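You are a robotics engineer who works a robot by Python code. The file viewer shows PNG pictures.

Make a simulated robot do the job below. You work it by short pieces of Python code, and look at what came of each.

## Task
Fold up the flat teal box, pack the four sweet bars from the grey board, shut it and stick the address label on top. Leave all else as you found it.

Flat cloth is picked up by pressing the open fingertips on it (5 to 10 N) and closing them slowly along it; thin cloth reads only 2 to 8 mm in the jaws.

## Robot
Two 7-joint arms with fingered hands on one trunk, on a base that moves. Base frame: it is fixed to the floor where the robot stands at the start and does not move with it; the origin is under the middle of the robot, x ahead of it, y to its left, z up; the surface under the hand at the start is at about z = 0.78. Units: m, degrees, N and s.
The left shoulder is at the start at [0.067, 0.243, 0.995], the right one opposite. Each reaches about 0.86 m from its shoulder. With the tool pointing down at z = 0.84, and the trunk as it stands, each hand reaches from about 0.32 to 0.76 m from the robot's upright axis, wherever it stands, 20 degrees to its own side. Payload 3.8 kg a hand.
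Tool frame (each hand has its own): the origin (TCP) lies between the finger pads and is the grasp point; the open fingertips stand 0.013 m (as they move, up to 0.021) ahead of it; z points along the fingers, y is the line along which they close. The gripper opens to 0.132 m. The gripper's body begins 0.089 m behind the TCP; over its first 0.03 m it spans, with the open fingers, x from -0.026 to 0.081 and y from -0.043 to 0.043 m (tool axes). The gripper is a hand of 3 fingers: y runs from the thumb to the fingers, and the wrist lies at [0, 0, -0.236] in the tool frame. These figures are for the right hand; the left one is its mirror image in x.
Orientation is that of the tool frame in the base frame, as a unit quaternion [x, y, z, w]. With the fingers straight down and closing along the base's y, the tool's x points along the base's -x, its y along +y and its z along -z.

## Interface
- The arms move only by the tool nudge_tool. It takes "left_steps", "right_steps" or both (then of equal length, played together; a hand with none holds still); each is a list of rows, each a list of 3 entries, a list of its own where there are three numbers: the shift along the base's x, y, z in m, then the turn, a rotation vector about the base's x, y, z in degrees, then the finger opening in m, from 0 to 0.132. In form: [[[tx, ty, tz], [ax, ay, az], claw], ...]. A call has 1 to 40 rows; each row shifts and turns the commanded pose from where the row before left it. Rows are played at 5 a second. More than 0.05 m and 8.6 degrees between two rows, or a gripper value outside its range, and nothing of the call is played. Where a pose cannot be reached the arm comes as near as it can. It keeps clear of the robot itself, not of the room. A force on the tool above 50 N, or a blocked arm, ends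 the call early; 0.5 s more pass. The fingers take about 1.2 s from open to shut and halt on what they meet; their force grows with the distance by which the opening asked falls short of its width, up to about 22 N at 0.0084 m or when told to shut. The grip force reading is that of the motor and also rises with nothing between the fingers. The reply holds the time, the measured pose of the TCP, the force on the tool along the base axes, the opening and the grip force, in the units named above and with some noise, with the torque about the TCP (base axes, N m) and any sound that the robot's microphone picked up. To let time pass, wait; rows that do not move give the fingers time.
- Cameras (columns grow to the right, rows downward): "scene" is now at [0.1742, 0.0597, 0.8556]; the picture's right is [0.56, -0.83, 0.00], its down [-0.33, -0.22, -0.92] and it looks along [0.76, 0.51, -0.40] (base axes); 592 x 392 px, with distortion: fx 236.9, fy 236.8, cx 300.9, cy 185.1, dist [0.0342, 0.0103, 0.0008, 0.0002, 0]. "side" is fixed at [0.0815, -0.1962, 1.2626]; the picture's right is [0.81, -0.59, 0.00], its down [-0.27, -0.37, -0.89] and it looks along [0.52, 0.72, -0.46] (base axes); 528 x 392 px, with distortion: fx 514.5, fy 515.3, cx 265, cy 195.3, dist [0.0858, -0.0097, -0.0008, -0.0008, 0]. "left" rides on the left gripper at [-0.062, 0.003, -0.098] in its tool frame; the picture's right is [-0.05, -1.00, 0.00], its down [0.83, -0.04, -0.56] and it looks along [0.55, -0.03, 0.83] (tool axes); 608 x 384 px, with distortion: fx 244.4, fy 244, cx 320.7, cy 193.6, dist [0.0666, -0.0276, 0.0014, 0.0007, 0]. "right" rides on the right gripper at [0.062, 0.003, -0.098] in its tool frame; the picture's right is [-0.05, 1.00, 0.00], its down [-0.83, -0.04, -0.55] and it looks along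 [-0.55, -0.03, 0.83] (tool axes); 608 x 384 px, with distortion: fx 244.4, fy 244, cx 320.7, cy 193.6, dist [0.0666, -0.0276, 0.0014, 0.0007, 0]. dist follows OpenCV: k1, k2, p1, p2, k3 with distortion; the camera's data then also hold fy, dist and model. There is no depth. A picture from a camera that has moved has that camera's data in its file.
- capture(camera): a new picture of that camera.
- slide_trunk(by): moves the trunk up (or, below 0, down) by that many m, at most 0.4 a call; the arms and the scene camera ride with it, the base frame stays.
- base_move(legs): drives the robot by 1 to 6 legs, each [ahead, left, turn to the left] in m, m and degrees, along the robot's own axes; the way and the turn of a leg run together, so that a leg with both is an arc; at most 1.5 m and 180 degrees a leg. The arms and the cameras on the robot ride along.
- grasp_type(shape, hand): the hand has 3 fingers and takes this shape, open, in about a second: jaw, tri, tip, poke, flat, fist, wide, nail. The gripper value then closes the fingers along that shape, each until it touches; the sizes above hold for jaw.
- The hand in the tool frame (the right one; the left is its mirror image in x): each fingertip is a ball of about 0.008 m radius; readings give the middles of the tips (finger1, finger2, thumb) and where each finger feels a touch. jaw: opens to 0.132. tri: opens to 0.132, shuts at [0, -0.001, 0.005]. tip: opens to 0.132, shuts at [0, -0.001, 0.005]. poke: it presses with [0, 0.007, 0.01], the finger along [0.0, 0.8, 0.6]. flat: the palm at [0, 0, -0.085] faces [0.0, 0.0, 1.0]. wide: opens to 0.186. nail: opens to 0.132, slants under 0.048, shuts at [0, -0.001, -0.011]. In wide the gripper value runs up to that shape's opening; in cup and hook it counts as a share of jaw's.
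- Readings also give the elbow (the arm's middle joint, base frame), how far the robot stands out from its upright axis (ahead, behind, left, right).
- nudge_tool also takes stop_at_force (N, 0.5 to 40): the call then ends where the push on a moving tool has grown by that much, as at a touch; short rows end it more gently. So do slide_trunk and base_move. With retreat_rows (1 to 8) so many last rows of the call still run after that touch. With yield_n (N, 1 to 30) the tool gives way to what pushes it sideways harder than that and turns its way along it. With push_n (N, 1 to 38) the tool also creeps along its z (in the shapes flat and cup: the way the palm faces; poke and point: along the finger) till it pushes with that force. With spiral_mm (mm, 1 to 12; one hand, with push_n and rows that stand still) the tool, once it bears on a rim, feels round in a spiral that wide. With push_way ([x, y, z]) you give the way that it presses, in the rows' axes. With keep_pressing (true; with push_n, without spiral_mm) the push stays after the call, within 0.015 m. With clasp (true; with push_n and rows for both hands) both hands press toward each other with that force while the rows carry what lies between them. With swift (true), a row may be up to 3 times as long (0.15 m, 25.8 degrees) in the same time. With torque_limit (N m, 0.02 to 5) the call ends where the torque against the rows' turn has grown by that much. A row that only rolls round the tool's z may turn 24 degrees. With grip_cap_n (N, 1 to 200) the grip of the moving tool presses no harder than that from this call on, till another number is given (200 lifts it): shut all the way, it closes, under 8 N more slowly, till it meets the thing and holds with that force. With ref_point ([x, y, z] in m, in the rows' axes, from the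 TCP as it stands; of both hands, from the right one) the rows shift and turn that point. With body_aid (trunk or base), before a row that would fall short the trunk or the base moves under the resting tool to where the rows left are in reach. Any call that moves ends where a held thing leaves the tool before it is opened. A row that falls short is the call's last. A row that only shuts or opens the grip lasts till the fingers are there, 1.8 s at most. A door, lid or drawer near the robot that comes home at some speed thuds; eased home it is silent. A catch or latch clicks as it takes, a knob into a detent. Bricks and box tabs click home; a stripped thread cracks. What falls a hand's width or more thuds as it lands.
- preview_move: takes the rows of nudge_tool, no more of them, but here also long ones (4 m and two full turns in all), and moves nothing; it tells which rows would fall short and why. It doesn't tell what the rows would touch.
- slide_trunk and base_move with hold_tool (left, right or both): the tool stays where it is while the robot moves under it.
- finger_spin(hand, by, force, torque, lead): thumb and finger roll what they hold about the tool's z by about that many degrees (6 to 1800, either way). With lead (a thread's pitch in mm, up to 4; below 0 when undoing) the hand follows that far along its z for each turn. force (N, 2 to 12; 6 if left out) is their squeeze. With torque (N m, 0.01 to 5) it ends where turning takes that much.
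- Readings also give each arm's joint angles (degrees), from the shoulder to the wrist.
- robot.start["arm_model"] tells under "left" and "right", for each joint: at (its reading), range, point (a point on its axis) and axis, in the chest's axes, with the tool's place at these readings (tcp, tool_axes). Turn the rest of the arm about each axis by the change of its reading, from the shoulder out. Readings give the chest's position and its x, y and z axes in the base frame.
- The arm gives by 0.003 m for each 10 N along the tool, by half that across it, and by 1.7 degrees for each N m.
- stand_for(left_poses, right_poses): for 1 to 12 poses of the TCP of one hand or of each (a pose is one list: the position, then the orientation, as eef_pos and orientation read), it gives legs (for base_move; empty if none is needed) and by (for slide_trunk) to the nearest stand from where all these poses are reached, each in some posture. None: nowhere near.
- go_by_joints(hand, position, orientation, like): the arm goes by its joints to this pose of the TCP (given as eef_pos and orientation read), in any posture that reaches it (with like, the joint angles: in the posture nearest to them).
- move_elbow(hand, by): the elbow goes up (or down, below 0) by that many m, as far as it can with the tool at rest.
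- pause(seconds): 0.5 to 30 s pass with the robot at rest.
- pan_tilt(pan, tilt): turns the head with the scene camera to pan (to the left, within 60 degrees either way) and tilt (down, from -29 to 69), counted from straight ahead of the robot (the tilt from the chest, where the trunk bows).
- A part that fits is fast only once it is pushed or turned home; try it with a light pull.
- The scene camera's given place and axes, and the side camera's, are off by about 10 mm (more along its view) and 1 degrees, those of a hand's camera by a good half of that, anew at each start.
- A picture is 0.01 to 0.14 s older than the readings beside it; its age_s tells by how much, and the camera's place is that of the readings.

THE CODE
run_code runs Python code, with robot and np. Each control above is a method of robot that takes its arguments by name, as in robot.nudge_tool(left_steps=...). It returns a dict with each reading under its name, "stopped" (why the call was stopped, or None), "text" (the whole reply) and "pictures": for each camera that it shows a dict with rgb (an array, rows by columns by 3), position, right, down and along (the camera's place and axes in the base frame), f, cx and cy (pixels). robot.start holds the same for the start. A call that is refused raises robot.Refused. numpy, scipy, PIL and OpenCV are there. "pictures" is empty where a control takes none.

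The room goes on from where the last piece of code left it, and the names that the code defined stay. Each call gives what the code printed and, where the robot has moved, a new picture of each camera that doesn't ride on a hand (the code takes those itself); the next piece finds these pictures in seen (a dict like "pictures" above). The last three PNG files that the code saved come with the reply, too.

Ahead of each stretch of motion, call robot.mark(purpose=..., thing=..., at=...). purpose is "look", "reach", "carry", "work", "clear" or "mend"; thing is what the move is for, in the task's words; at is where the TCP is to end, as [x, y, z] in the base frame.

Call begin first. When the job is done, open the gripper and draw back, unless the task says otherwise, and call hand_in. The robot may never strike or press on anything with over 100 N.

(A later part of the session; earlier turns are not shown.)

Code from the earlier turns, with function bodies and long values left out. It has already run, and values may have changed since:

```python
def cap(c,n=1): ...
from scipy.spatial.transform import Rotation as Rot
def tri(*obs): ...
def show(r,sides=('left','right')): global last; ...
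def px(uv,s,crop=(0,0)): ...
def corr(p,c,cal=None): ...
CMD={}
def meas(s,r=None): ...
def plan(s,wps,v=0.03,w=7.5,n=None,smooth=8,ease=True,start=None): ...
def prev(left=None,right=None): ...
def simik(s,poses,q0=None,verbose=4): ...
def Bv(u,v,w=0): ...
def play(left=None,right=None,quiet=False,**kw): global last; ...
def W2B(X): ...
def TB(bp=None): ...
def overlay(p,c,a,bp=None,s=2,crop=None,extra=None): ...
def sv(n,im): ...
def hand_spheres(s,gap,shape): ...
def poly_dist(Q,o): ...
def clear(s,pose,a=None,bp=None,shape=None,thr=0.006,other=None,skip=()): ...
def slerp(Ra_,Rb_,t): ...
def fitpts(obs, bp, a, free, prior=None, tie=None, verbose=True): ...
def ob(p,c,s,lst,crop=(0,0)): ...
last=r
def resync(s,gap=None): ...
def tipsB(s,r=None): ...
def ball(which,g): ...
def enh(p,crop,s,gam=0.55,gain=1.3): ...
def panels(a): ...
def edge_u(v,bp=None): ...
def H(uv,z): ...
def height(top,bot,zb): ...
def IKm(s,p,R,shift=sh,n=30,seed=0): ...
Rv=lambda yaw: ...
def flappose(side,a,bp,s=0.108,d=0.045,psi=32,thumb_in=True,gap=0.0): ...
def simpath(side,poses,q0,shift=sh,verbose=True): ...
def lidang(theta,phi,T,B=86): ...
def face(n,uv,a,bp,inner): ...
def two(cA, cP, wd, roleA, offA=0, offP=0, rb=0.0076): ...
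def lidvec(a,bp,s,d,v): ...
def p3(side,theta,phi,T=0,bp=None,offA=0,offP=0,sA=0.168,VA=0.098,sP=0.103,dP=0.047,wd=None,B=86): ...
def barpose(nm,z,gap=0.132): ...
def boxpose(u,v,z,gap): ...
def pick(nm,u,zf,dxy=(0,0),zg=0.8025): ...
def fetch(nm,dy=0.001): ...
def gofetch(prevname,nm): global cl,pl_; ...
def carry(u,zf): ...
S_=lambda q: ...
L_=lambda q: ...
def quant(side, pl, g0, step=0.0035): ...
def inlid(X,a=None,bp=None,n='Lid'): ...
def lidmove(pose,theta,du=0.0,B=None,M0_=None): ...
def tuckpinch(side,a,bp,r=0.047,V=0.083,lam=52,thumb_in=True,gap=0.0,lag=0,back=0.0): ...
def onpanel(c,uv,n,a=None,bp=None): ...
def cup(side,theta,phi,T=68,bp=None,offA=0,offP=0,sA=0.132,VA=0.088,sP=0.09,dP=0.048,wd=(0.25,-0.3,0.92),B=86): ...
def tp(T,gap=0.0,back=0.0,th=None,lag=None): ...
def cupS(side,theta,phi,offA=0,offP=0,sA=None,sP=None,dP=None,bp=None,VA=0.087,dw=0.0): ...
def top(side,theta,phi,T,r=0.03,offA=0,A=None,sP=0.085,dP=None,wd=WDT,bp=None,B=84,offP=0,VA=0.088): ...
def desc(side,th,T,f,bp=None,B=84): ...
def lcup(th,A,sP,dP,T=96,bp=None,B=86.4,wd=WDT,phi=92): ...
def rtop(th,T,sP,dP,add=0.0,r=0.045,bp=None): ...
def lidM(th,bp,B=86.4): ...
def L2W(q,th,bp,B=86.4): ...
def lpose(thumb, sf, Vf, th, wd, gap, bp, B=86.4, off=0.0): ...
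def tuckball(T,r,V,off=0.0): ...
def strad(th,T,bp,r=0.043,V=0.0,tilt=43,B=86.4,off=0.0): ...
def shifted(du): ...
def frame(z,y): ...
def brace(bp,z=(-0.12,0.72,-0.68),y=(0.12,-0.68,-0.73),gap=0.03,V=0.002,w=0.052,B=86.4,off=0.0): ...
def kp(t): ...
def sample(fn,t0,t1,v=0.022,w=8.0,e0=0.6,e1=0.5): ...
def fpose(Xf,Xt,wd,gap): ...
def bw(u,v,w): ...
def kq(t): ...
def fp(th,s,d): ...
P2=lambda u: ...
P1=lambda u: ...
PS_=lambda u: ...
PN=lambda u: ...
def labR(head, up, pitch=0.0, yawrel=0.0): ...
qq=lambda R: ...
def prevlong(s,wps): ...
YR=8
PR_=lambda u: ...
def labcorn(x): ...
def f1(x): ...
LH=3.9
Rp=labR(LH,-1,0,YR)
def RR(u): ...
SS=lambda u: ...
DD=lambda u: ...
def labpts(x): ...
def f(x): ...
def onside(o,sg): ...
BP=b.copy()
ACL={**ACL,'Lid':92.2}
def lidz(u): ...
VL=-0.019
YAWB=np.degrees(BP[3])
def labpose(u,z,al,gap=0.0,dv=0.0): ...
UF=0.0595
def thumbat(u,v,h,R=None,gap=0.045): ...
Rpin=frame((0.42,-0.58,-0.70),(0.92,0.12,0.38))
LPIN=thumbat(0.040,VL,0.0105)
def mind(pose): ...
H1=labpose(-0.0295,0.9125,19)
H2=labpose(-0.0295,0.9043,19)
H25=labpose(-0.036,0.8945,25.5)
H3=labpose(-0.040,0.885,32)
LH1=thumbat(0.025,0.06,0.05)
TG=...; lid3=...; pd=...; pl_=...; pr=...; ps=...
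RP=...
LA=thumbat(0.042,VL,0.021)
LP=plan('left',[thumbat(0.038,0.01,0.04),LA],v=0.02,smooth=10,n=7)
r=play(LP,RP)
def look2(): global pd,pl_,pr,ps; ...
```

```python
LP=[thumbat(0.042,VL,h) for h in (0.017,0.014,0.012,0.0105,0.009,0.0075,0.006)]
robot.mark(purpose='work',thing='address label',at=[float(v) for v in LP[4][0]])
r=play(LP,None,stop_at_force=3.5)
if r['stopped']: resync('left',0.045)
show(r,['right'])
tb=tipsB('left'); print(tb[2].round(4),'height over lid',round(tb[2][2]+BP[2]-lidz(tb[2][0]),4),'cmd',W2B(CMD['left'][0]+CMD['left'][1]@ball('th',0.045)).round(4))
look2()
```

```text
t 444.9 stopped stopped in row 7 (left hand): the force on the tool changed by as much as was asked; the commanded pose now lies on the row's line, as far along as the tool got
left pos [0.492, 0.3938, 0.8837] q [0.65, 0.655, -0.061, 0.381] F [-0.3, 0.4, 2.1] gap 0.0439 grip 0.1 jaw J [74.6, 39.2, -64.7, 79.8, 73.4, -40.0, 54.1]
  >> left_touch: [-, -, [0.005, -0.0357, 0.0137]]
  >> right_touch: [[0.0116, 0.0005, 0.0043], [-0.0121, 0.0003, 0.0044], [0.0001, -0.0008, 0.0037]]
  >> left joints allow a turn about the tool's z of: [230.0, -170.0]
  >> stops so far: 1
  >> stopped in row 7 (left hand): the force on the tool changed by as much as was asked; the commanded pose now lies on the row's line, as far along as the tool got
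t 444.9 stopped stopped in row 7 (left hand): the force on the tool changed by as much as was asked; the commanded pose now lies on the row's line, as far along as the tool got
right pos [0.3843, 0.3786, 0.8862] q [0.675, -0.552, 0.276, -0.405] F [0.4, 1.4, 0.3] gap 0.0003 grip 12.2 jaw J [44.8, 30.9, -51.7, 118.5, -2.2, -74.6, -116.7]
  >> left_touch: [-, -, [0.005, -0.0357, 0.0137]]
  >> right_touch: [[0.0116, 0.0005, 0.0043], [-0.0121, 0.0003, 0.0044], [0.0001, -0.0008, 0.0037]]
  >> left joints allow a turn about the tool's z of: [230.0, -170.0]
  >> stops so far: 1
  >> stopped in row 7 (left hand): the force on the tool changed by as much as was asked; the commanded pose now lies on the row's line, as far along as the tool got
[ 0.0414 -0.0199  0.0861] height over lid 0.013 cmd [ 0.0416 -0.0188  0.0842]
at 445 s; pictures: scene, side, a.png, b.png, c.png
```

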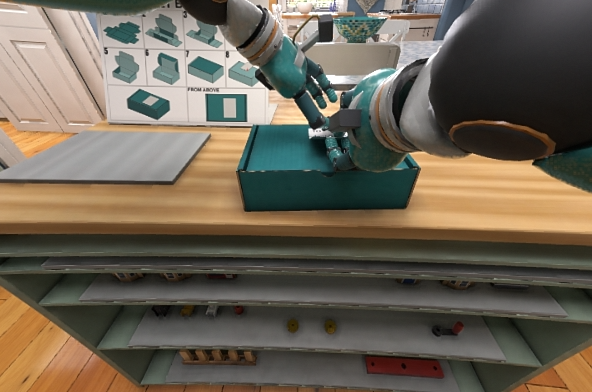

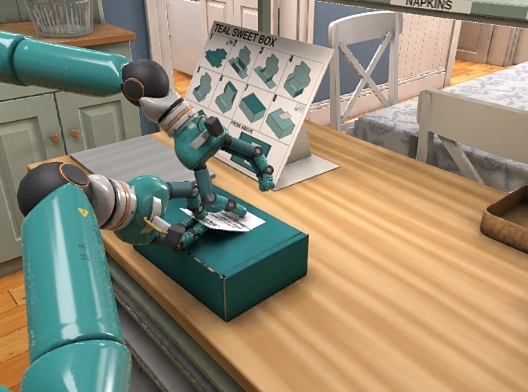

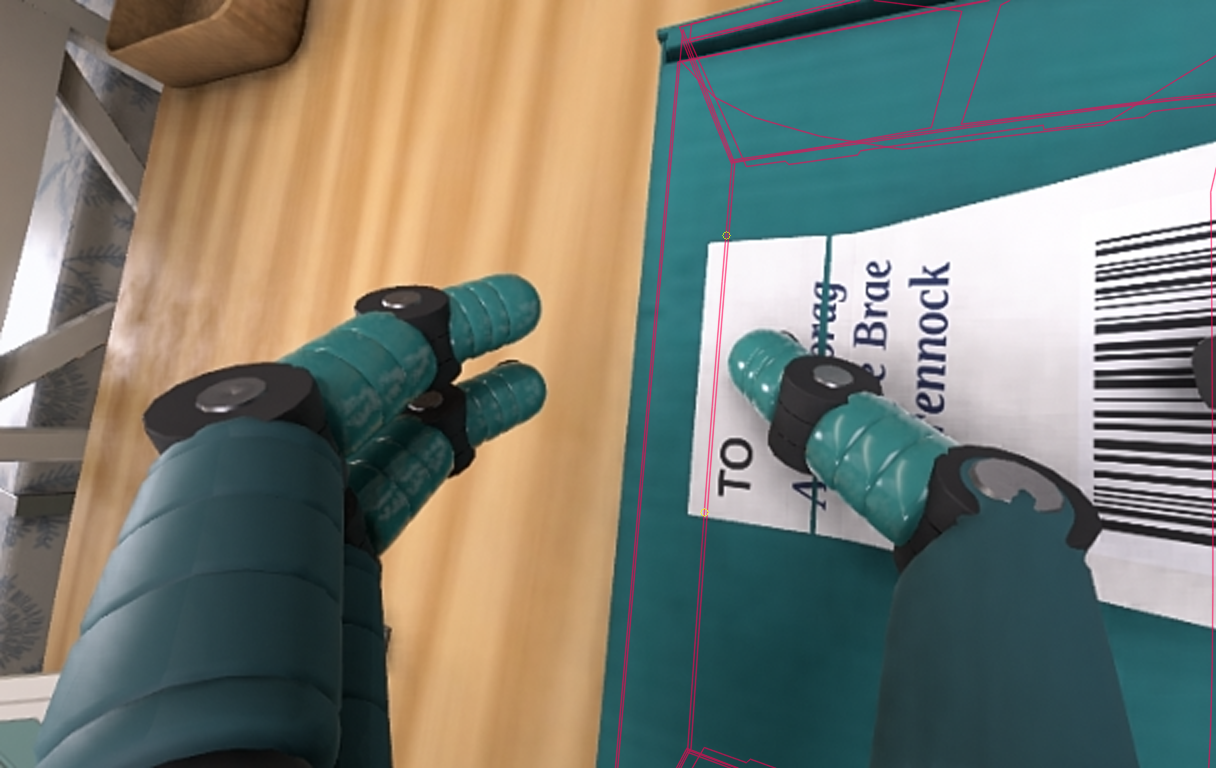

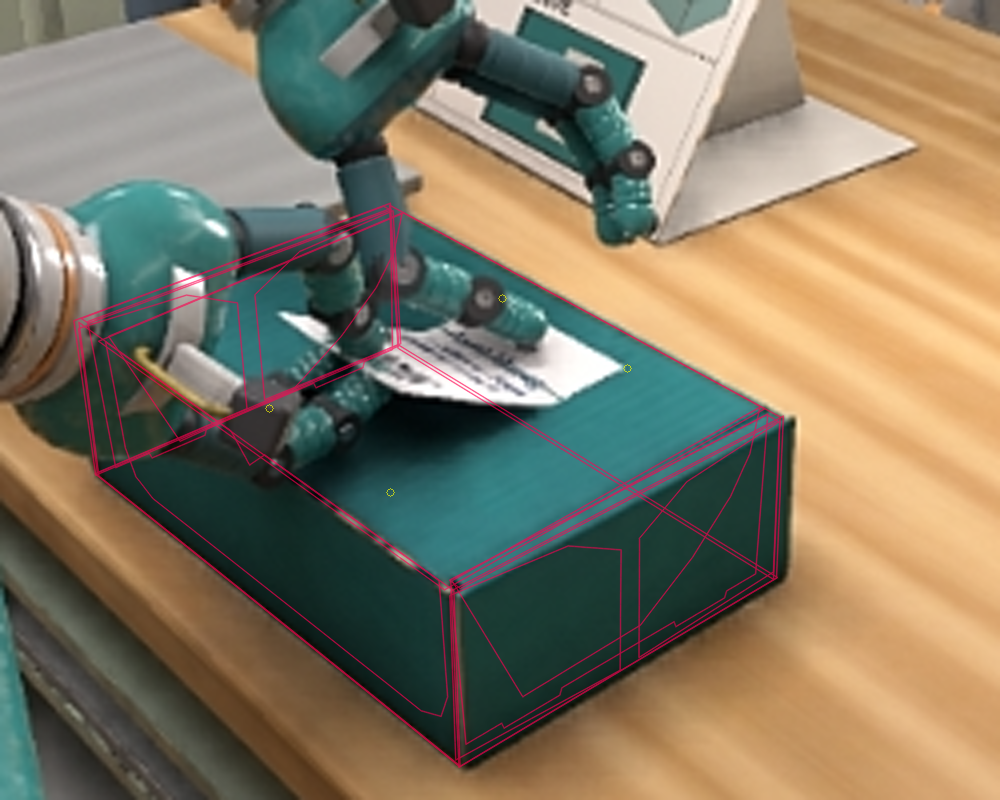

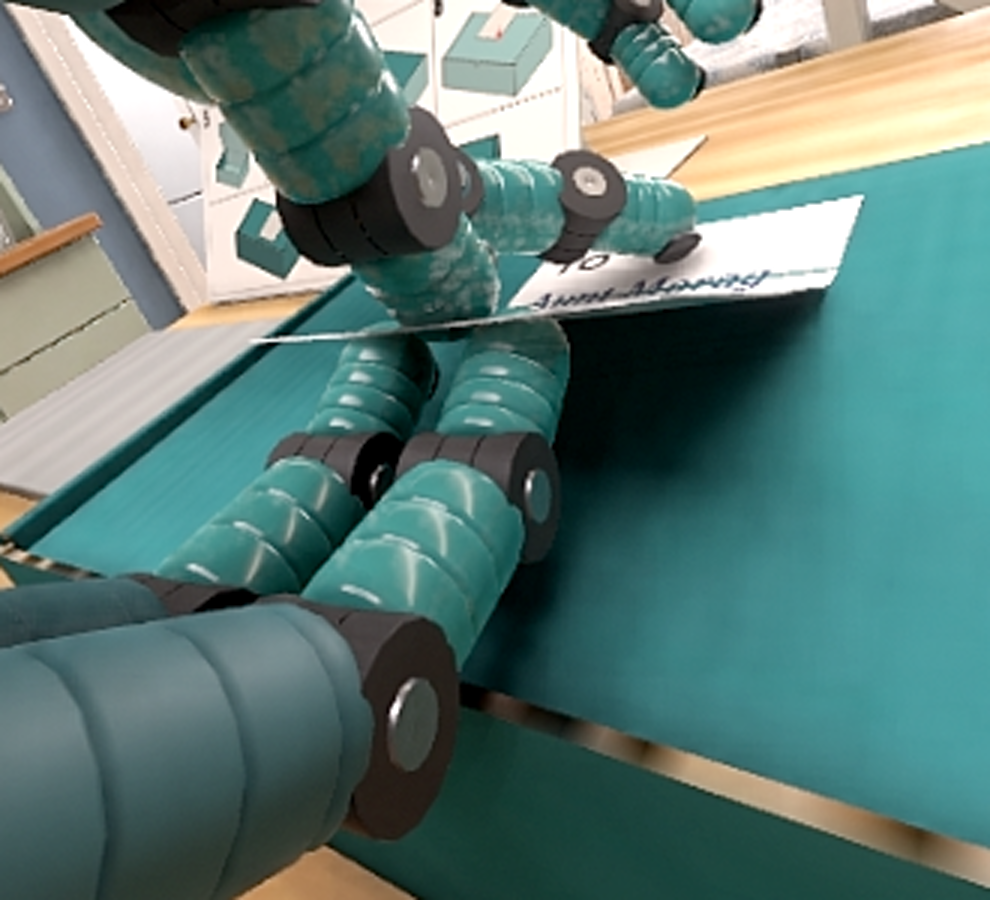

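```python
W_=[labpose(-0.055,0.8885,32,0.014),labpose(-0.078,0.889,31,0.014),labpose(-0.095,0.90,28,0.022,dv=-0.04),[np.array([0.33,0.17,0.93]),labR(YAWB+1,-1,20,YR),0.035]]
st=[labpose(-0.0395,0.8875,32,0.007),labpose(-0.041,0.8885,32,0.014)]
RP=st+[labpose(-0.047,0.8885,32,0.014),labpose(-0.057,0.8885,32,0.014),labpose(-0.069,0.8885,31.5,0.014)]
RP+=quant('right',plan('right',W_[1:],v=0.026,w=4,smooth=10,start=RP[-1]),0.014)
print([round(mind(p),4) for p in RP]); r=prev(None,RP)
if r['text'].startswith('every row'):
    robot.mark(purpose='clear',thing='address label',at=[float(v) for v in RP[-1][0]])
    r=play(None,RP); show(r,['left'])
    look2(); sv('c.png',enh(ps,(190,60,450,240),4.5,gam=0.8,gain=1.15))
```

```text
[np.float64(0.0071), np.float64(0.0066), np.float64(0.0082), np.float64(0.0102), np.float64(0.0087), np.float64(0.0099), np.float64(0.0169), np.float64(0.0243), np.float64(0.0292), np.float64(0.0342), np.float64(0.0422), np.float64(0.0536), np.float64(0.071), np.float64(0.0892), np.float64(0.0999)]
PREVIEW: every row is in reach
right fingertips at the last pose, as now bent (base frame): [[0.334, 0.16, 0.922], [0.328, 0.183, 0.923], [0.335, 0.171, 0.935]]
t 448.4 stopped None
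right pos [0.3278, 0.1709, 0.9301] q [0.638, -0.509, 0.335, -0.471] F [-0.6, 0.5, -0.8] gap 0.0341 grip 0.0 jaw J [15.7, 71.2, -34.1, 138.2, -12.0, -46.1, -100.2]
  >> left_touch: [-, -, [0.0051, -0.0347, 0.0141]]
  >> right_touch: [-, [-0.0126, 0.0204, 0.0033], -]
  >> right joints allow a turn about the tool's z of: [210.0, -100.0]
  >> stops so far: 1
t 448.4 stopped None
left pos [0.4909, 0.3957, 0.8822] q [0.649, 0.655, -0.061, 0.381] F [-1.4, 0.1, 3.3] gap 0.0445 grip 0.1 jaw J [74.6, 39.4, -64.6, 79.9, 73.6, -40.1, 54.0]
  >> left_touch: [-, -, [0.0051, -0.0347, 0.0141]]
  >> right_touch: [-, [-0.0126, 0.0204, 0.0033], -]
  >> right joints allow a turn about the tool's z of: [210.0, -100.0]
  >> stops so far: 1
at 449 s; pictures: scene, side, a.png, b.png, c.png
```

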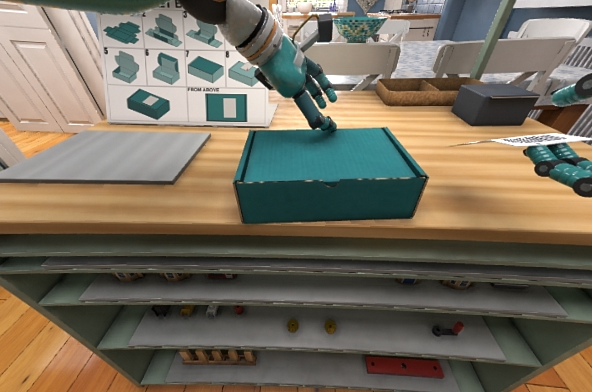

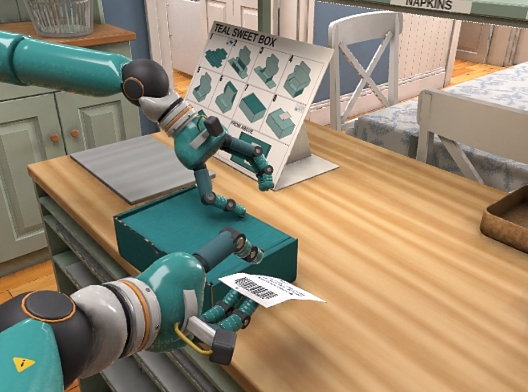

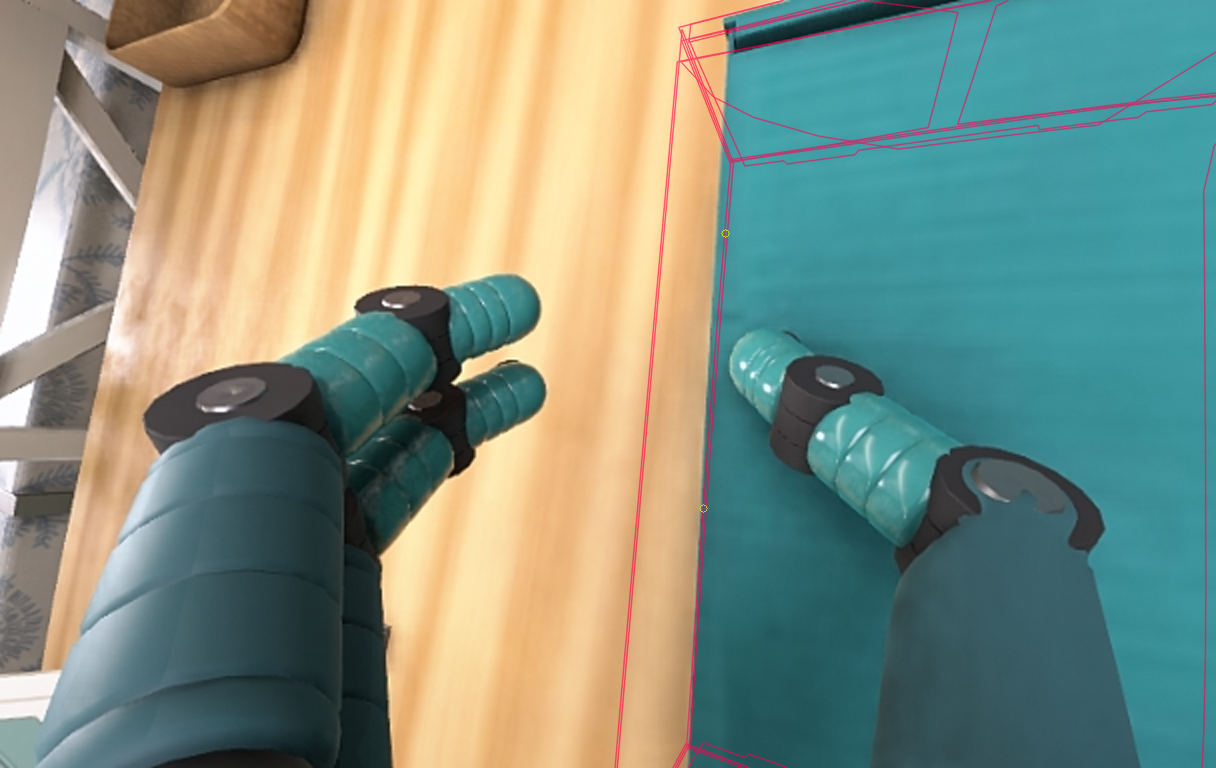

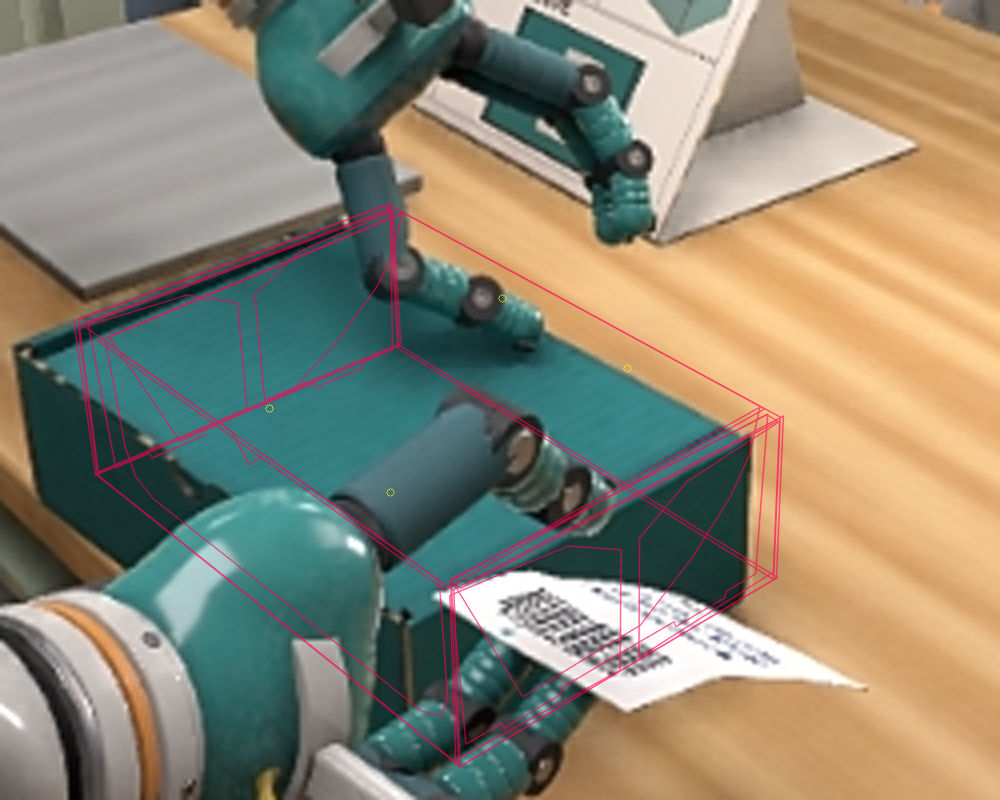

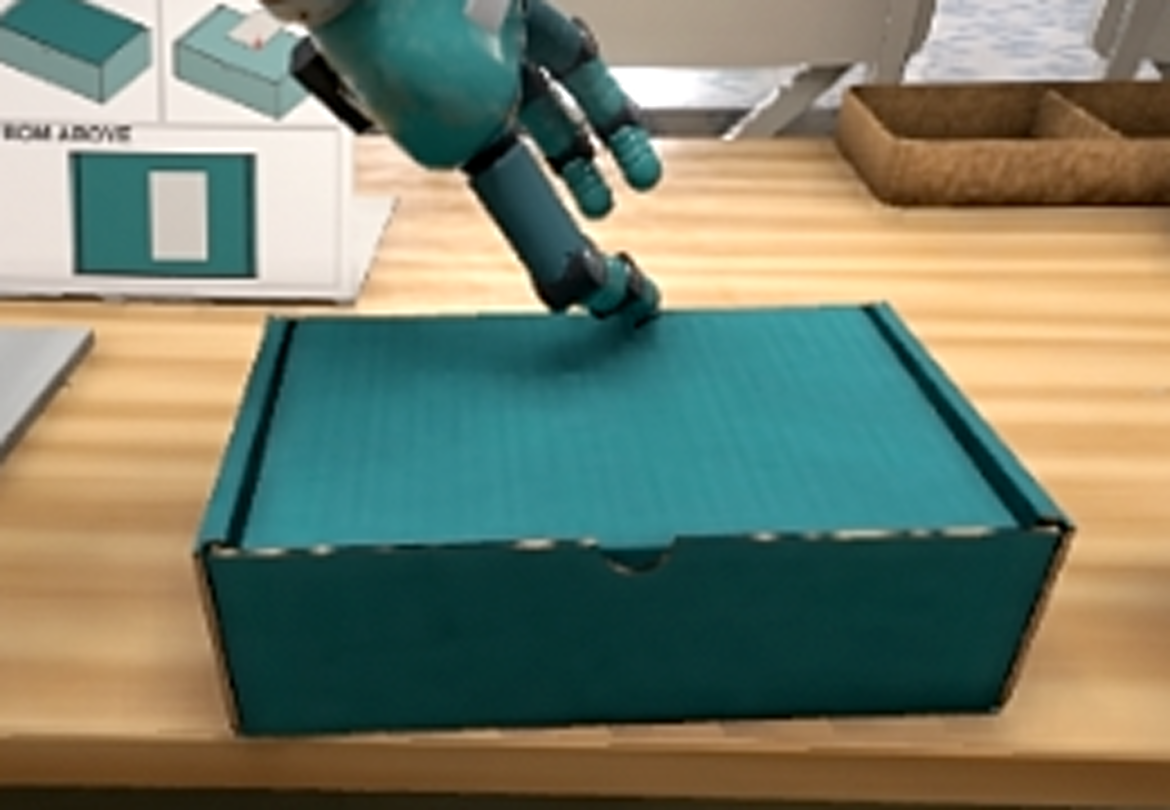

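```python
pr=cap('right',4); pd=cap('side',6); ps=cap('scene',6)
sv('a.png',np.ascontiguousarray(np.rot90(enh(pr,(230,0,480,300),4,gam=0.7,gain=1.2),-1))); sv('b.png',enh(ps,(430,60,592,210),6,gam=0.8,gain=1.15)); sv('c.png',enh(pd,(180,220,340,350),7,gam=0.8,gain=1.15))
print(last['text'])
```

```text
time: 448.4
left_eef_pos: [0.4909, 0.3957, 0.8822]
left_orientation: [0.649, 0.655, -0.061, 0.381]
left_contact_force: [-1.4, 0.1, 3.3]
left_ft_torque: [-0.03, 0.11, 0.01]
left_finger_gap: 0.0445
left_grasp_force: 0.1
left_shape: jaw
left_fingertips: [[-0.0119, 0.0302, 0.0045], [0.0122, 0.0302, 0.0044], [-0.0009, -0.0314, 0.0044]]
left_touch: [-, -, [0.0051, -0.0347, 0.0141]]
left_joint angles: [74.6, 39.4, -64.6, 79.9, 73.6, -40.1, 54.0]
left_elbow: [0.1939, 0.7543, 1.0812]
right_eef_pos: [0.3278, 0.1709, 0.9301]
right_orientation: [0.638, -0.509, 0.335, -0.471]
right_contact_force: [-0.6, 0.5, -0.8]
right_ft_torque: [0.0, 0.01, 0.01]
right_finger_gap: 0.0341
right_grasp_force: 0.0
right_shape: jaw
right_fingertips: [[0.0123, 0.0254, 0.0066], [-0.0124, 0.0267, 0.0046], [0.0002, -0.0256, 0.0046]]
right_touch: [-, [-0.0126, 0.0204, 0.0033], -]
right_joint angles: [15.7, 71.2, -34.1, 138.2, -12.0, -46.1, -100.2]
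right_elbow: [-0.0506, -0.1377, 1.0455]
right joints allow a turn about the tool's z of: [210.0, -100.0]
trunk travel left (down, up): [-0.466, 0.015]
robot x, y, heading: [-0.1278, 0.4023, 0.3]
stands out: [0.67, 0.28, 0.422, 0.61]
chest position: [-0.1344, 0.4012, 1.1704]
chest axes: [[0.9806, 0.0019, -0.1958], [-0.002, 1.0, 0.0], [0.1958, 0.0004, 0.9806]]
head pan, tilt: [4.9, 37.9]
stops so far: 1
at 449 s; pictures: a.png, b.png, c.png
```

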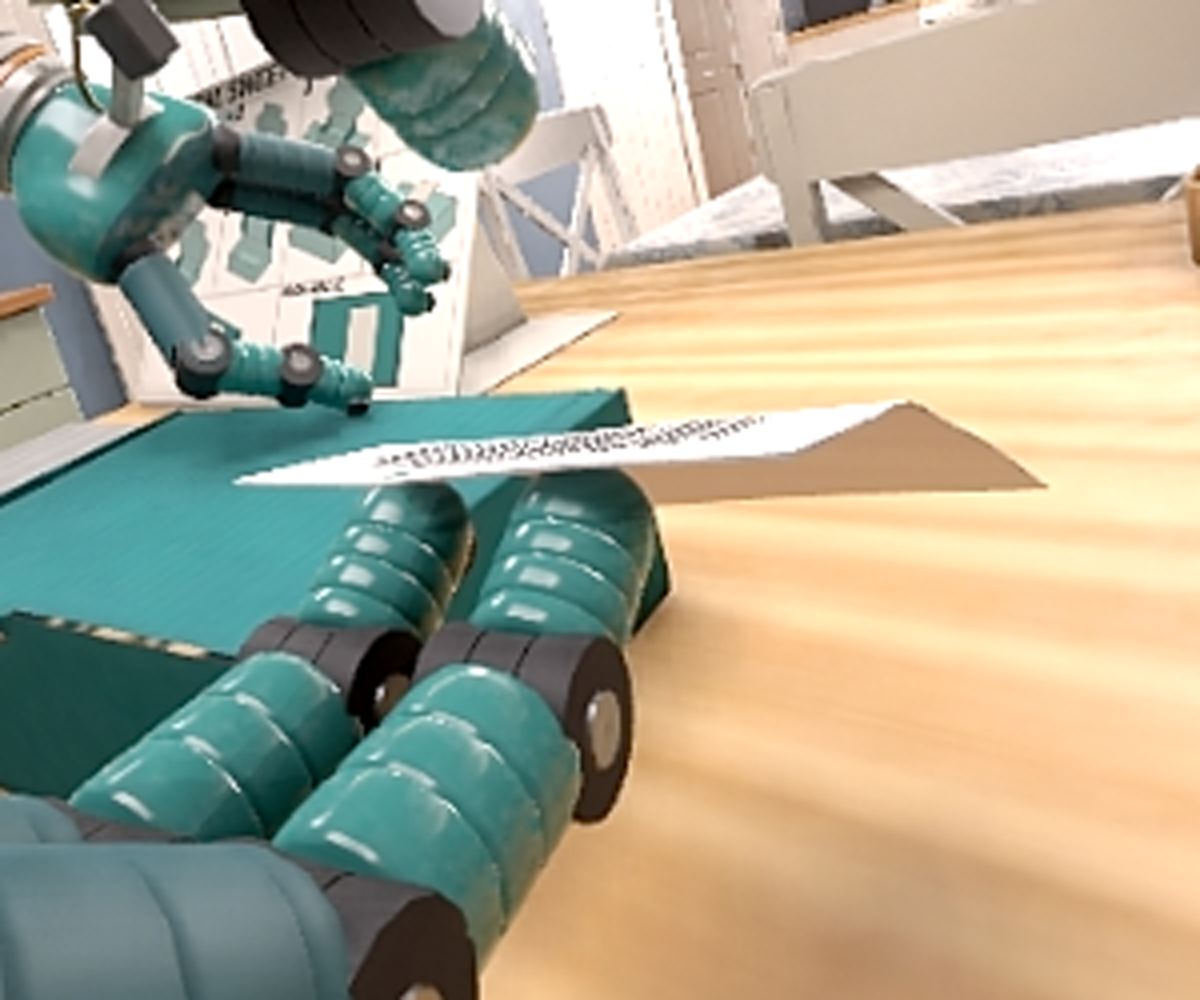

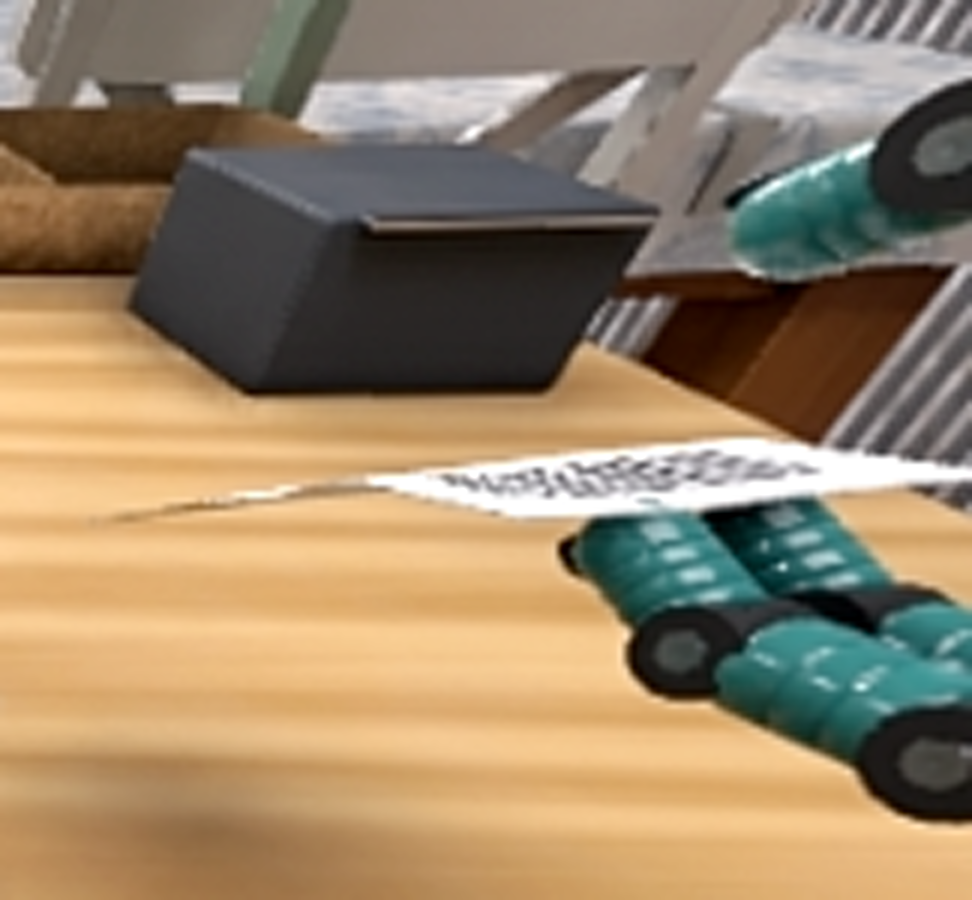

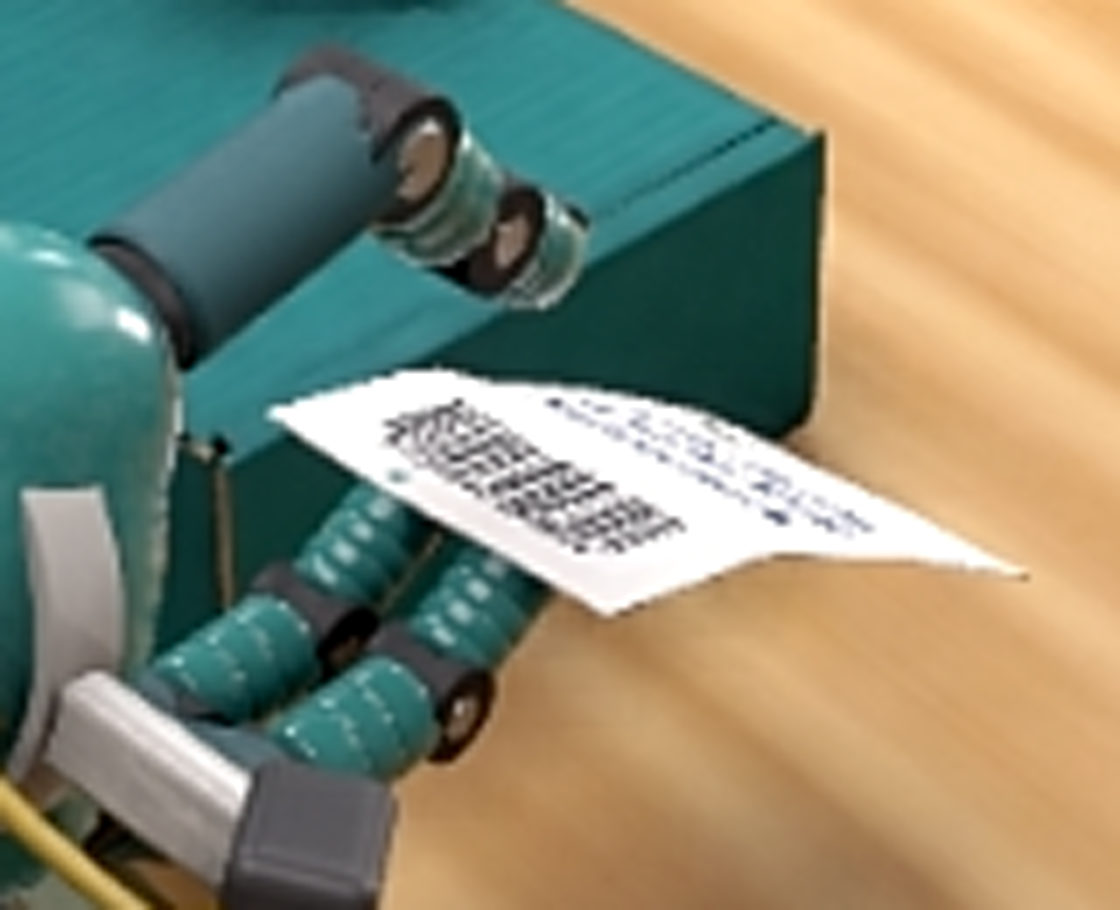

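```python
qr=corr(pr,'right'); qs=corr(ps,'scene'); qd=corr(pd,'side')
SS=lambda u:(qs,px(u,6,(430,60))); DD=lambda u:(qd,px(u,7,(180,220)))
pT,RT=meas('right')[:2]; ML=Rp.T@Rot.from_euler('Z',LH,degrees=True).as_matrix(); Rl0=RT@ML
PT={'near L':[RR((236,483)),DD((268,412)),SS((520,518))],'near R':[RR((800,452)),DD((611,616))],'kink R':[RR((910,402)),DD((765,557))],'kink L':[DD((425,371)),SS((368,483))],'far R':[RR((1046,485)),DD((1027,575))],'far L':[DD((700,410)),SS((92,522))]}
Q={}
for k,o in PT.items():
    X,res=tri(*o); Q[k]=(X-pT)@Rl0; print(k,Q[k].round(4),res)
print('f2 ball',(np.array(last['right_fingertips'][1])@ML).round(4),'f1',(np.array(last['right_fingertips'][0])@ML).round(4))
obs=ob(ps,'scene',4.5,[('F',(-0.1527,0.121),(207,551)),('F',(-0.1527,-0.121),(1062,526)),('F',(-0.079,0.121),(241,733)),('F',(-0.079,-0.121),(998,709)),('Lid',(0.1535,0.112),(296,321)),('Lid',(0.1535,-0.112),(863,307))],crop=(190,60))
b,a=fitpts(obs,BP,ACL,['x','y','yaw']); print((b-BP).round(4))
```

```text
near L [-0.0025  0.0371 -0.0196] [0.0011, 0.0011, 0.0002]
near R [-0.0042 -0.0409 -0.0141] [0.0004, 0.0004]
kink R [ 0.0306 -0.0399 -0.0111] [0.0004, 0.0004]
kink L [ 0.0298  0.0367 -0.0169] [0.0004, 0.0004]
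far R [ 0.1064 -0.0391 -0.0275] [0.0002, 0.0002]
far L [ 0.1075  0.0374 -0.0349] [0.0, 0.0]
f2 ball [ 0.0028  0.0129 -0.0267] f1 [ 0.0082 -0.0113 -0.0254]
bp [0.3984 0.399  0.782  0.1327] yaw 7.61 {'F': 90.5, 'B': 90.0, 'Lid': 92.2, 'T': 90.0, 'FR': 88.0, 'FL': 89.0, 'BR': 88.0, 'BL': 89.0, 'DR': 88.0, 'DL': 88.0, 'SR': 90.0, 'SL': 90.0, 'PR': 88.0, 'PL': 88.0, 'IR': 92.0, 'IL': 92.0}
 resid [0.5 0.5 1.6 1.9 1.2 1.1]
[-0.0238 -0.0022  0.      0.0236]
at 449 s; pictures: none, as the robot has not moved
```

```python
BP=b.copy(); YAWB=np.degrees(BP[3]); TG=[lid3(u,VL+v) for u in (UF,UF-0.115) for v in (-0.038,0.038)]
Rtl=ML@Rot.from_euler('ZYX',[-0.4,-4.7,-4.2],degrees=True).as_matrix(); kt=ML@np.array([0.031,-0.0014,-0.014]); GR=CMD['right'][2]; print(GR)
for k,q in Q.items(): print(k,((ML@q-kt)@Rtl).round(4))
def kinkpose(u,h,be,dv=0.0):
    R=Rot.from_euler('ZY',[YAWB,be],degrees=True).as_matrix()@Rtl.T; K=lid3(u,VL+dv)+np.array([0,0,h]); return [K-R@kt,R,GR]
def nails(pose):
    out=[]
    for t in last['right_fingertips'][:2]:
        for o in ((0.005,0.003,0.0097),(-0.005,0.003,0.0097),(0.005,0.009,0.002),(-0.005,0.009,0.002)):
            X=pose[0]+pose[1]@(np.array(t)+o); out.append(X[2]-lidz(W2B(X)[0]))
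    return min(out)
KP=[(-0.003,0.058,20),(-0.003,0.046,20),(-0.011,0.03,30),(-0.0155,0.015,42),(-0.017,0.0035,54),(-0.017,0.0035,58)]
for k in KP:
    p=kinkpose(*k); print(k,p[0].round(4),'clear',round(mind(p),4),'nail',round(nails(p),4))
KE=kinkpose(-0.017,0.0035,56)
for nm,R in (('Rpin',Rpin),('side',frame((0.28,-0.68,-0.68),(0.93,0.05,0.36))),('side2',frame((0.3,-0.74,-0.6),(0.93,0.15,0.33)))):
    for u,dv in ((0.008,0.0),(0.008,0.012),(0.042,0.0)):
        l=thumbat(u,VL+dv,0.012,R); print(nm,u,dv,clear('right',KE,None,thr=0.04,other=l),clear('left',l,None,thr=0.04,other=KE),clear('left',l,ACL,BP,thr=0.02))
simik('right',[kinkpose(*k) for k in KP]+[kinkpose(-0.05,0.006,56)],verbose=1);
```

```text
0.03403551117299345
near L [-0.0341  0.0383  0.    ]
near R [-0.0348 -0.0398 -0.0002]
kink R [ 0.0001 -0.0386  0.0001]
kink L [-0.0017  0.0382  0.0001]
far R [ 0.0743 -0.0356 -0.0224]
far L [ 0.0743  0.0412 -0.0241]
(-0.003, 0.058, 20) [0.3758 0.3767 0.9371] clear 0.0386 nail 0.0479
(-0.003, 0.046, 20) [0.3758 0.3767 0.9251] clear 0.0267 nail 0.0359
(-0.011, 0.03, 30) [0.3726 0.3763 0.9122] clear 0.0246 nail 0.0248
(-0.0155, 0.015, 42) [0.3746 0.3766 0.9001] clear 0.0151 nail 0.0142
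(-0.017, 0.0035, 54) [0.38   0.3773 0.8901] clear 0.0087 nail 0.0068
(-0.017, 0.0035, 58) [0.3823 0.3776 0.8903] clear 0.0102 nail 0.0081
Rpin 0.008 0.0 ['otherhand:f2tip0 -8'] ['otherhand:thmid -8'] ['Lid:thtip0 3']
Rpin 0.008 0.012 ['otherhand:f2tip0 -0'] ['otherhand:thmid -0'] ['Lid:thtip0 3']
Rpin 0.042 0.0 ['otherhand:thtip0 -2'] ['otherhand:thmid -2'] ['Lid:thtip0 3']
side 0.008 0.0 ['otherhand:thtip0 -4'] ['otherhand:thmid0 -4'] ['B:f2tip0 16', 'Lid:thtip0 3']
side 0.008 0.012 ['otherhand:thtip0 5'] ['otherhand:thtip 5'] ['B:f2tip0 16', 'Lid:thtip0 3']
side 0.042 0.0 ['otherhand:thtip0 4'] ['otherhand:thmid 4'] ['Lid:thtip0 3']
side2 0.008 0.0 ['otherhand:thtip0 -2'] ['otherhand:thmid0 -2'] ['B:f2tip0 13', 'Lid:thtip0 3']
side2 0.008 0.012 ['otherhand:thtip0 6'] ['otherhand:thtip 6'] ['B:f2tip0 13', 'Lid:thtip0 3']
side2 0.042 0.0 ['otherhand:thtip0 5'] ['otherhand:thmid 5'] ['Lid:thtip0 3']
r 0 [0.376 0.377 0.937] [  46.   33.  -52.  125.   -7.  -76. -112.] 0.0 0.0 elb [0.1  0.03 0.95] wr [0.17 0.31 1.03]
r 1 [0.376 0.377 0.925] [  45.   33.  -53.  124.   -8.  -74. -111.] 0.0 0.0 elb [0.1  0.03 0.94] wr [0.17 0.31 1.02]
r 2 [0.373 0.376 0.912] [  48.   33.  -50.  123.    5.  -80. -113.] 0.0 0.0 elb [0.11 0.04 0.96] wr [0.19 0.32 1.04]
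r 3 [0.375 0.377 0.9  ] [  53.   32.  -47.  119.   20.  -85. -115.] 0.0 0.0 elb [0.13 0.05 0.97] wr [0.22 0.32 1.07]
r 4 [0.38  0.377 0.89 ] [  58.   30.  -44.  110.   34.  -89. -118.] 0.0 0.0 elb [0.15 0.06 0.99] wr [0.26 0.33 1.09]
r 5 [0.382 0.378 0.89 ] [  60.   30.  -44.  107.   39.  -91. -119.] 0.0 0.0 elb [0.16 0.07 1.  ] wr [0.28 0.33 1.1 ]
r 6 [0.348 0.373 0.891] [  57.   32.  -45.  116.   36.  -93. -114.] 0.0 0.0 elb [0.15 0.06 0.99] wr [0.24 0.32 1.09]
at 449 s; pictures: none, as the robot has not moved
```

```python
Rs2=frame((0.3,-0.74,-0.6),(0.93,0.15,0.33))
HV=kinkpose(-0.003,0.060,20); R0=CMD['right'][1]
RA=plan('right',[[np.array([0.34,0.195,0.957]),slerp(R0,HV[1],0.3),GR],[np.array([0.368,0.31,0.958]),slerp(R0,HV[1],0.8),GR],[HV[0]+np.array([0,-0.012,0.008]),HV[1],GR],HV],v=0.026,w=4,smooth=10)
RB_=[kinkpose(*k) for k in [(-0.003,0.051,20),(-0.004,0.044,21),(-0.008,0.036,26),(-0.012,0.027,32),(-0.0148,0.018,38.5),(-0.0162,0.011,45),(-0.0168,0.006,50.5),(-0.017,0.0035,54)]]
LHV=thumbat(0.02,0.065,0.06,Rs2); LA=thumbat(0.008,VL+0.012,0.022,Rs2)
LA_=plan('left',[[CMD['left'][0]+np.array([0,0.004,0.02]),CMD['left'][1],0.045],LHV],v=0.018,w=3,smooth=10,n=len(RA))
LB_=[LHV]*2+plan('left',[thumbat(0.012,0.02,0.042,Rs2),LA],v=0.022,smooth=10,start=LHV,n=7)
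RP=RA+RB_; LP=LA_+LB_; print(len(RA),len(LA_),len(RP),len(LP))
def labsph(pose):
    # points on the label's left edge and far edge, free hanging
    P_=[ML@(Q['near L']),ML@Q['kink L'],ML@(Q['kink L']+Q['far L'])/2,ML@Q['far L'],ML@Q['far R']]; return np.array([pose[0]+pose[1]@q for q in P_])
for i in range(max(len(RP),len(LP))):
    l=LP[min(i,len(LP)-1)]; r_=RP[min(i,len(RP)-1)]; X=labsph(r_)
    nm,C,rr=hand_spheres('left',0.045,'jaw'); Y=l[0]+C@l[1].T; dl=(np.linalg.norm(X[:,None]-Y[None],axis=-1)-rr).min()
    print(i,'label low',round(X[:,2].min(),3),'y',round(X[3,1],3),'to left hand',round(dl,3),clear('right',r_,ACL,BP,thr=0.008,other=l))
r=prev(LP,RP)
```

```text
10 10 18 19
0 label low 0.869 y 0.227 to left hand 0.159 []
1 label low 0.883 y 0.244 to left hand 0.145 []
2 label low 0.886 y 0.269 to left hand 0.127 []
3 label low 0.886 y 0.294 to left hand 0.11 []
4 label low 0.885 y 0.319 to left hand 0.094 []
5 label low 0.885 y 0.345 to left hand 0.08 []
6 label low 0.883 y 0.37 to left hand 0.068 []
7 label low 0.878 y 0.395 to left hand 0.053 []
8 label low 0.872 y 0.418 to left hand 0.043 []
9 label low 0.865 y 0.429 to left hand 0.042 []
10 label low 0.856 y 0.429 to left hand 0.043 []
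11 label low 0.848 y 0.428 to left hand 0.045 []
12 label low 0.835 y 0.427 to left hand 0.043 []
13 label low 0.82 y 0.426 to left hand 0.039 []
14 label low 0.806 y 0.425 to left hand 0.035 []
15 label low 0.794 y 0.424 to left hand 0.033 []
16 label low 0.786 y 0.423 to left hand 0.026 ['otherhand:thtip0 6']
17 label low 0.782 y 0.422 to left hand 0.015 ['otherhand:thtip0 -1']
18 label low 0.782 y 0.422 to left hand 0.01 ['otherhand:thtip0 -1']
PREVIEW: every row is in reach
left fingertips at the last pose, as now bent (base frame): [[0.462, 0.393, 0.904], [0.466, 0.408, 0.886], [0.407, 0.393, 0.876]]
right fingertips at the last pose, as now bent (base frame): [[0.363, 0.366, 0.87], [0.358, 0.389, 0.874], [0.403, 0.379, 0.901]]
at 449 s; pictures: scene, side
```

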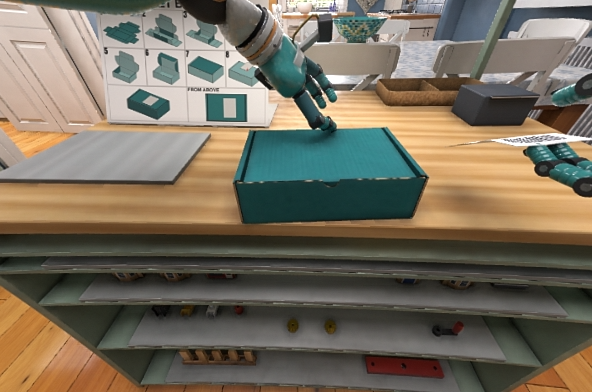

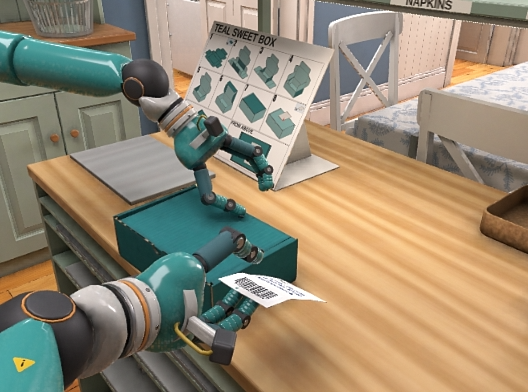

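```python
LA=thumbat(0.008,VL+0.018,0.021,Rs2)
LB_=[LHV]*2+plan('left',[thumbat(0.012,0.026,0.04,Rs2),LA],v=0.022,smooth=10,start=LHV,n=7)
LP=LA_+LB_; RP=RA+RB_
for i in range(13,len(LP)): print(i,clear('right',RP[min(i,len(RP)-1)],ACL,BP,thr=0.008,other=LP[i]))
print('start check',(CMD['right'][0]-meas('right')[0]).round(4),(CMD['left'][0]-meas('left')[0]).round(4))
r=prev(LP,RP)
if r['text'].startswith('every row'):
    robot.mark(purpose='mend',thing='address label',at=[float(v) for v in RP[-1][0]])
    r=play(LP,RP)
    look2()
```

```text
13 []
14 []
15 []
16 []
17 ['otherhand:thtip0 4']
18 ['otherhand:thtip0 3']
start check [ 0.002  -0.0009 -0.0006] [ 0.0006 -0.0018 -0.0002]
PREVIEW: every row is in reach
left fingertips at the last pose, as now bent (base frame): [[0.462, 0.399, 0.903], [0.466, 0.414, 0.885], [0.406, 0.399, 0.875]]
right fingertips at the last pose, as now bent (base frame): [[0.363, 0.366, 0.87], [0.358, 0.389, 0.874], [0.403, 0.379, 0.901]]
t 453.1 stopped None
left pos [0.4354, 0.4059, 0.8865] q [0.636, 0.627, -0.171, 0.416] F [0.2, 0.4, 0.2] gap 0.0445 grip 0.0 jaw J [65.1, 45.8, -58.8, 88.7, 90.1, -36.0, 40.1]
right pos [0.3801, 0.3776, 0.8912] q [0.709, -0.643, 0.117, -0.263] F [0.3, 0.4, 0.6] gap 0.0335 grip 0.1 jaw J [57.0, 30.3, -44.0, 110.7, 33.9, -89.1, -118.0]
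  >> right_touch: [-, [-0.0119, 0.0189, 0.0019], -]
  >> left joints allow a turn about the tool's z of: [210.0, -130.0]
  >> right joints allow a turn about the tool's z of: [160.0, -150.0]
  >> stops so far: 1
at 453 s; pictures: scene, side, a.png, b.png, c.png
```

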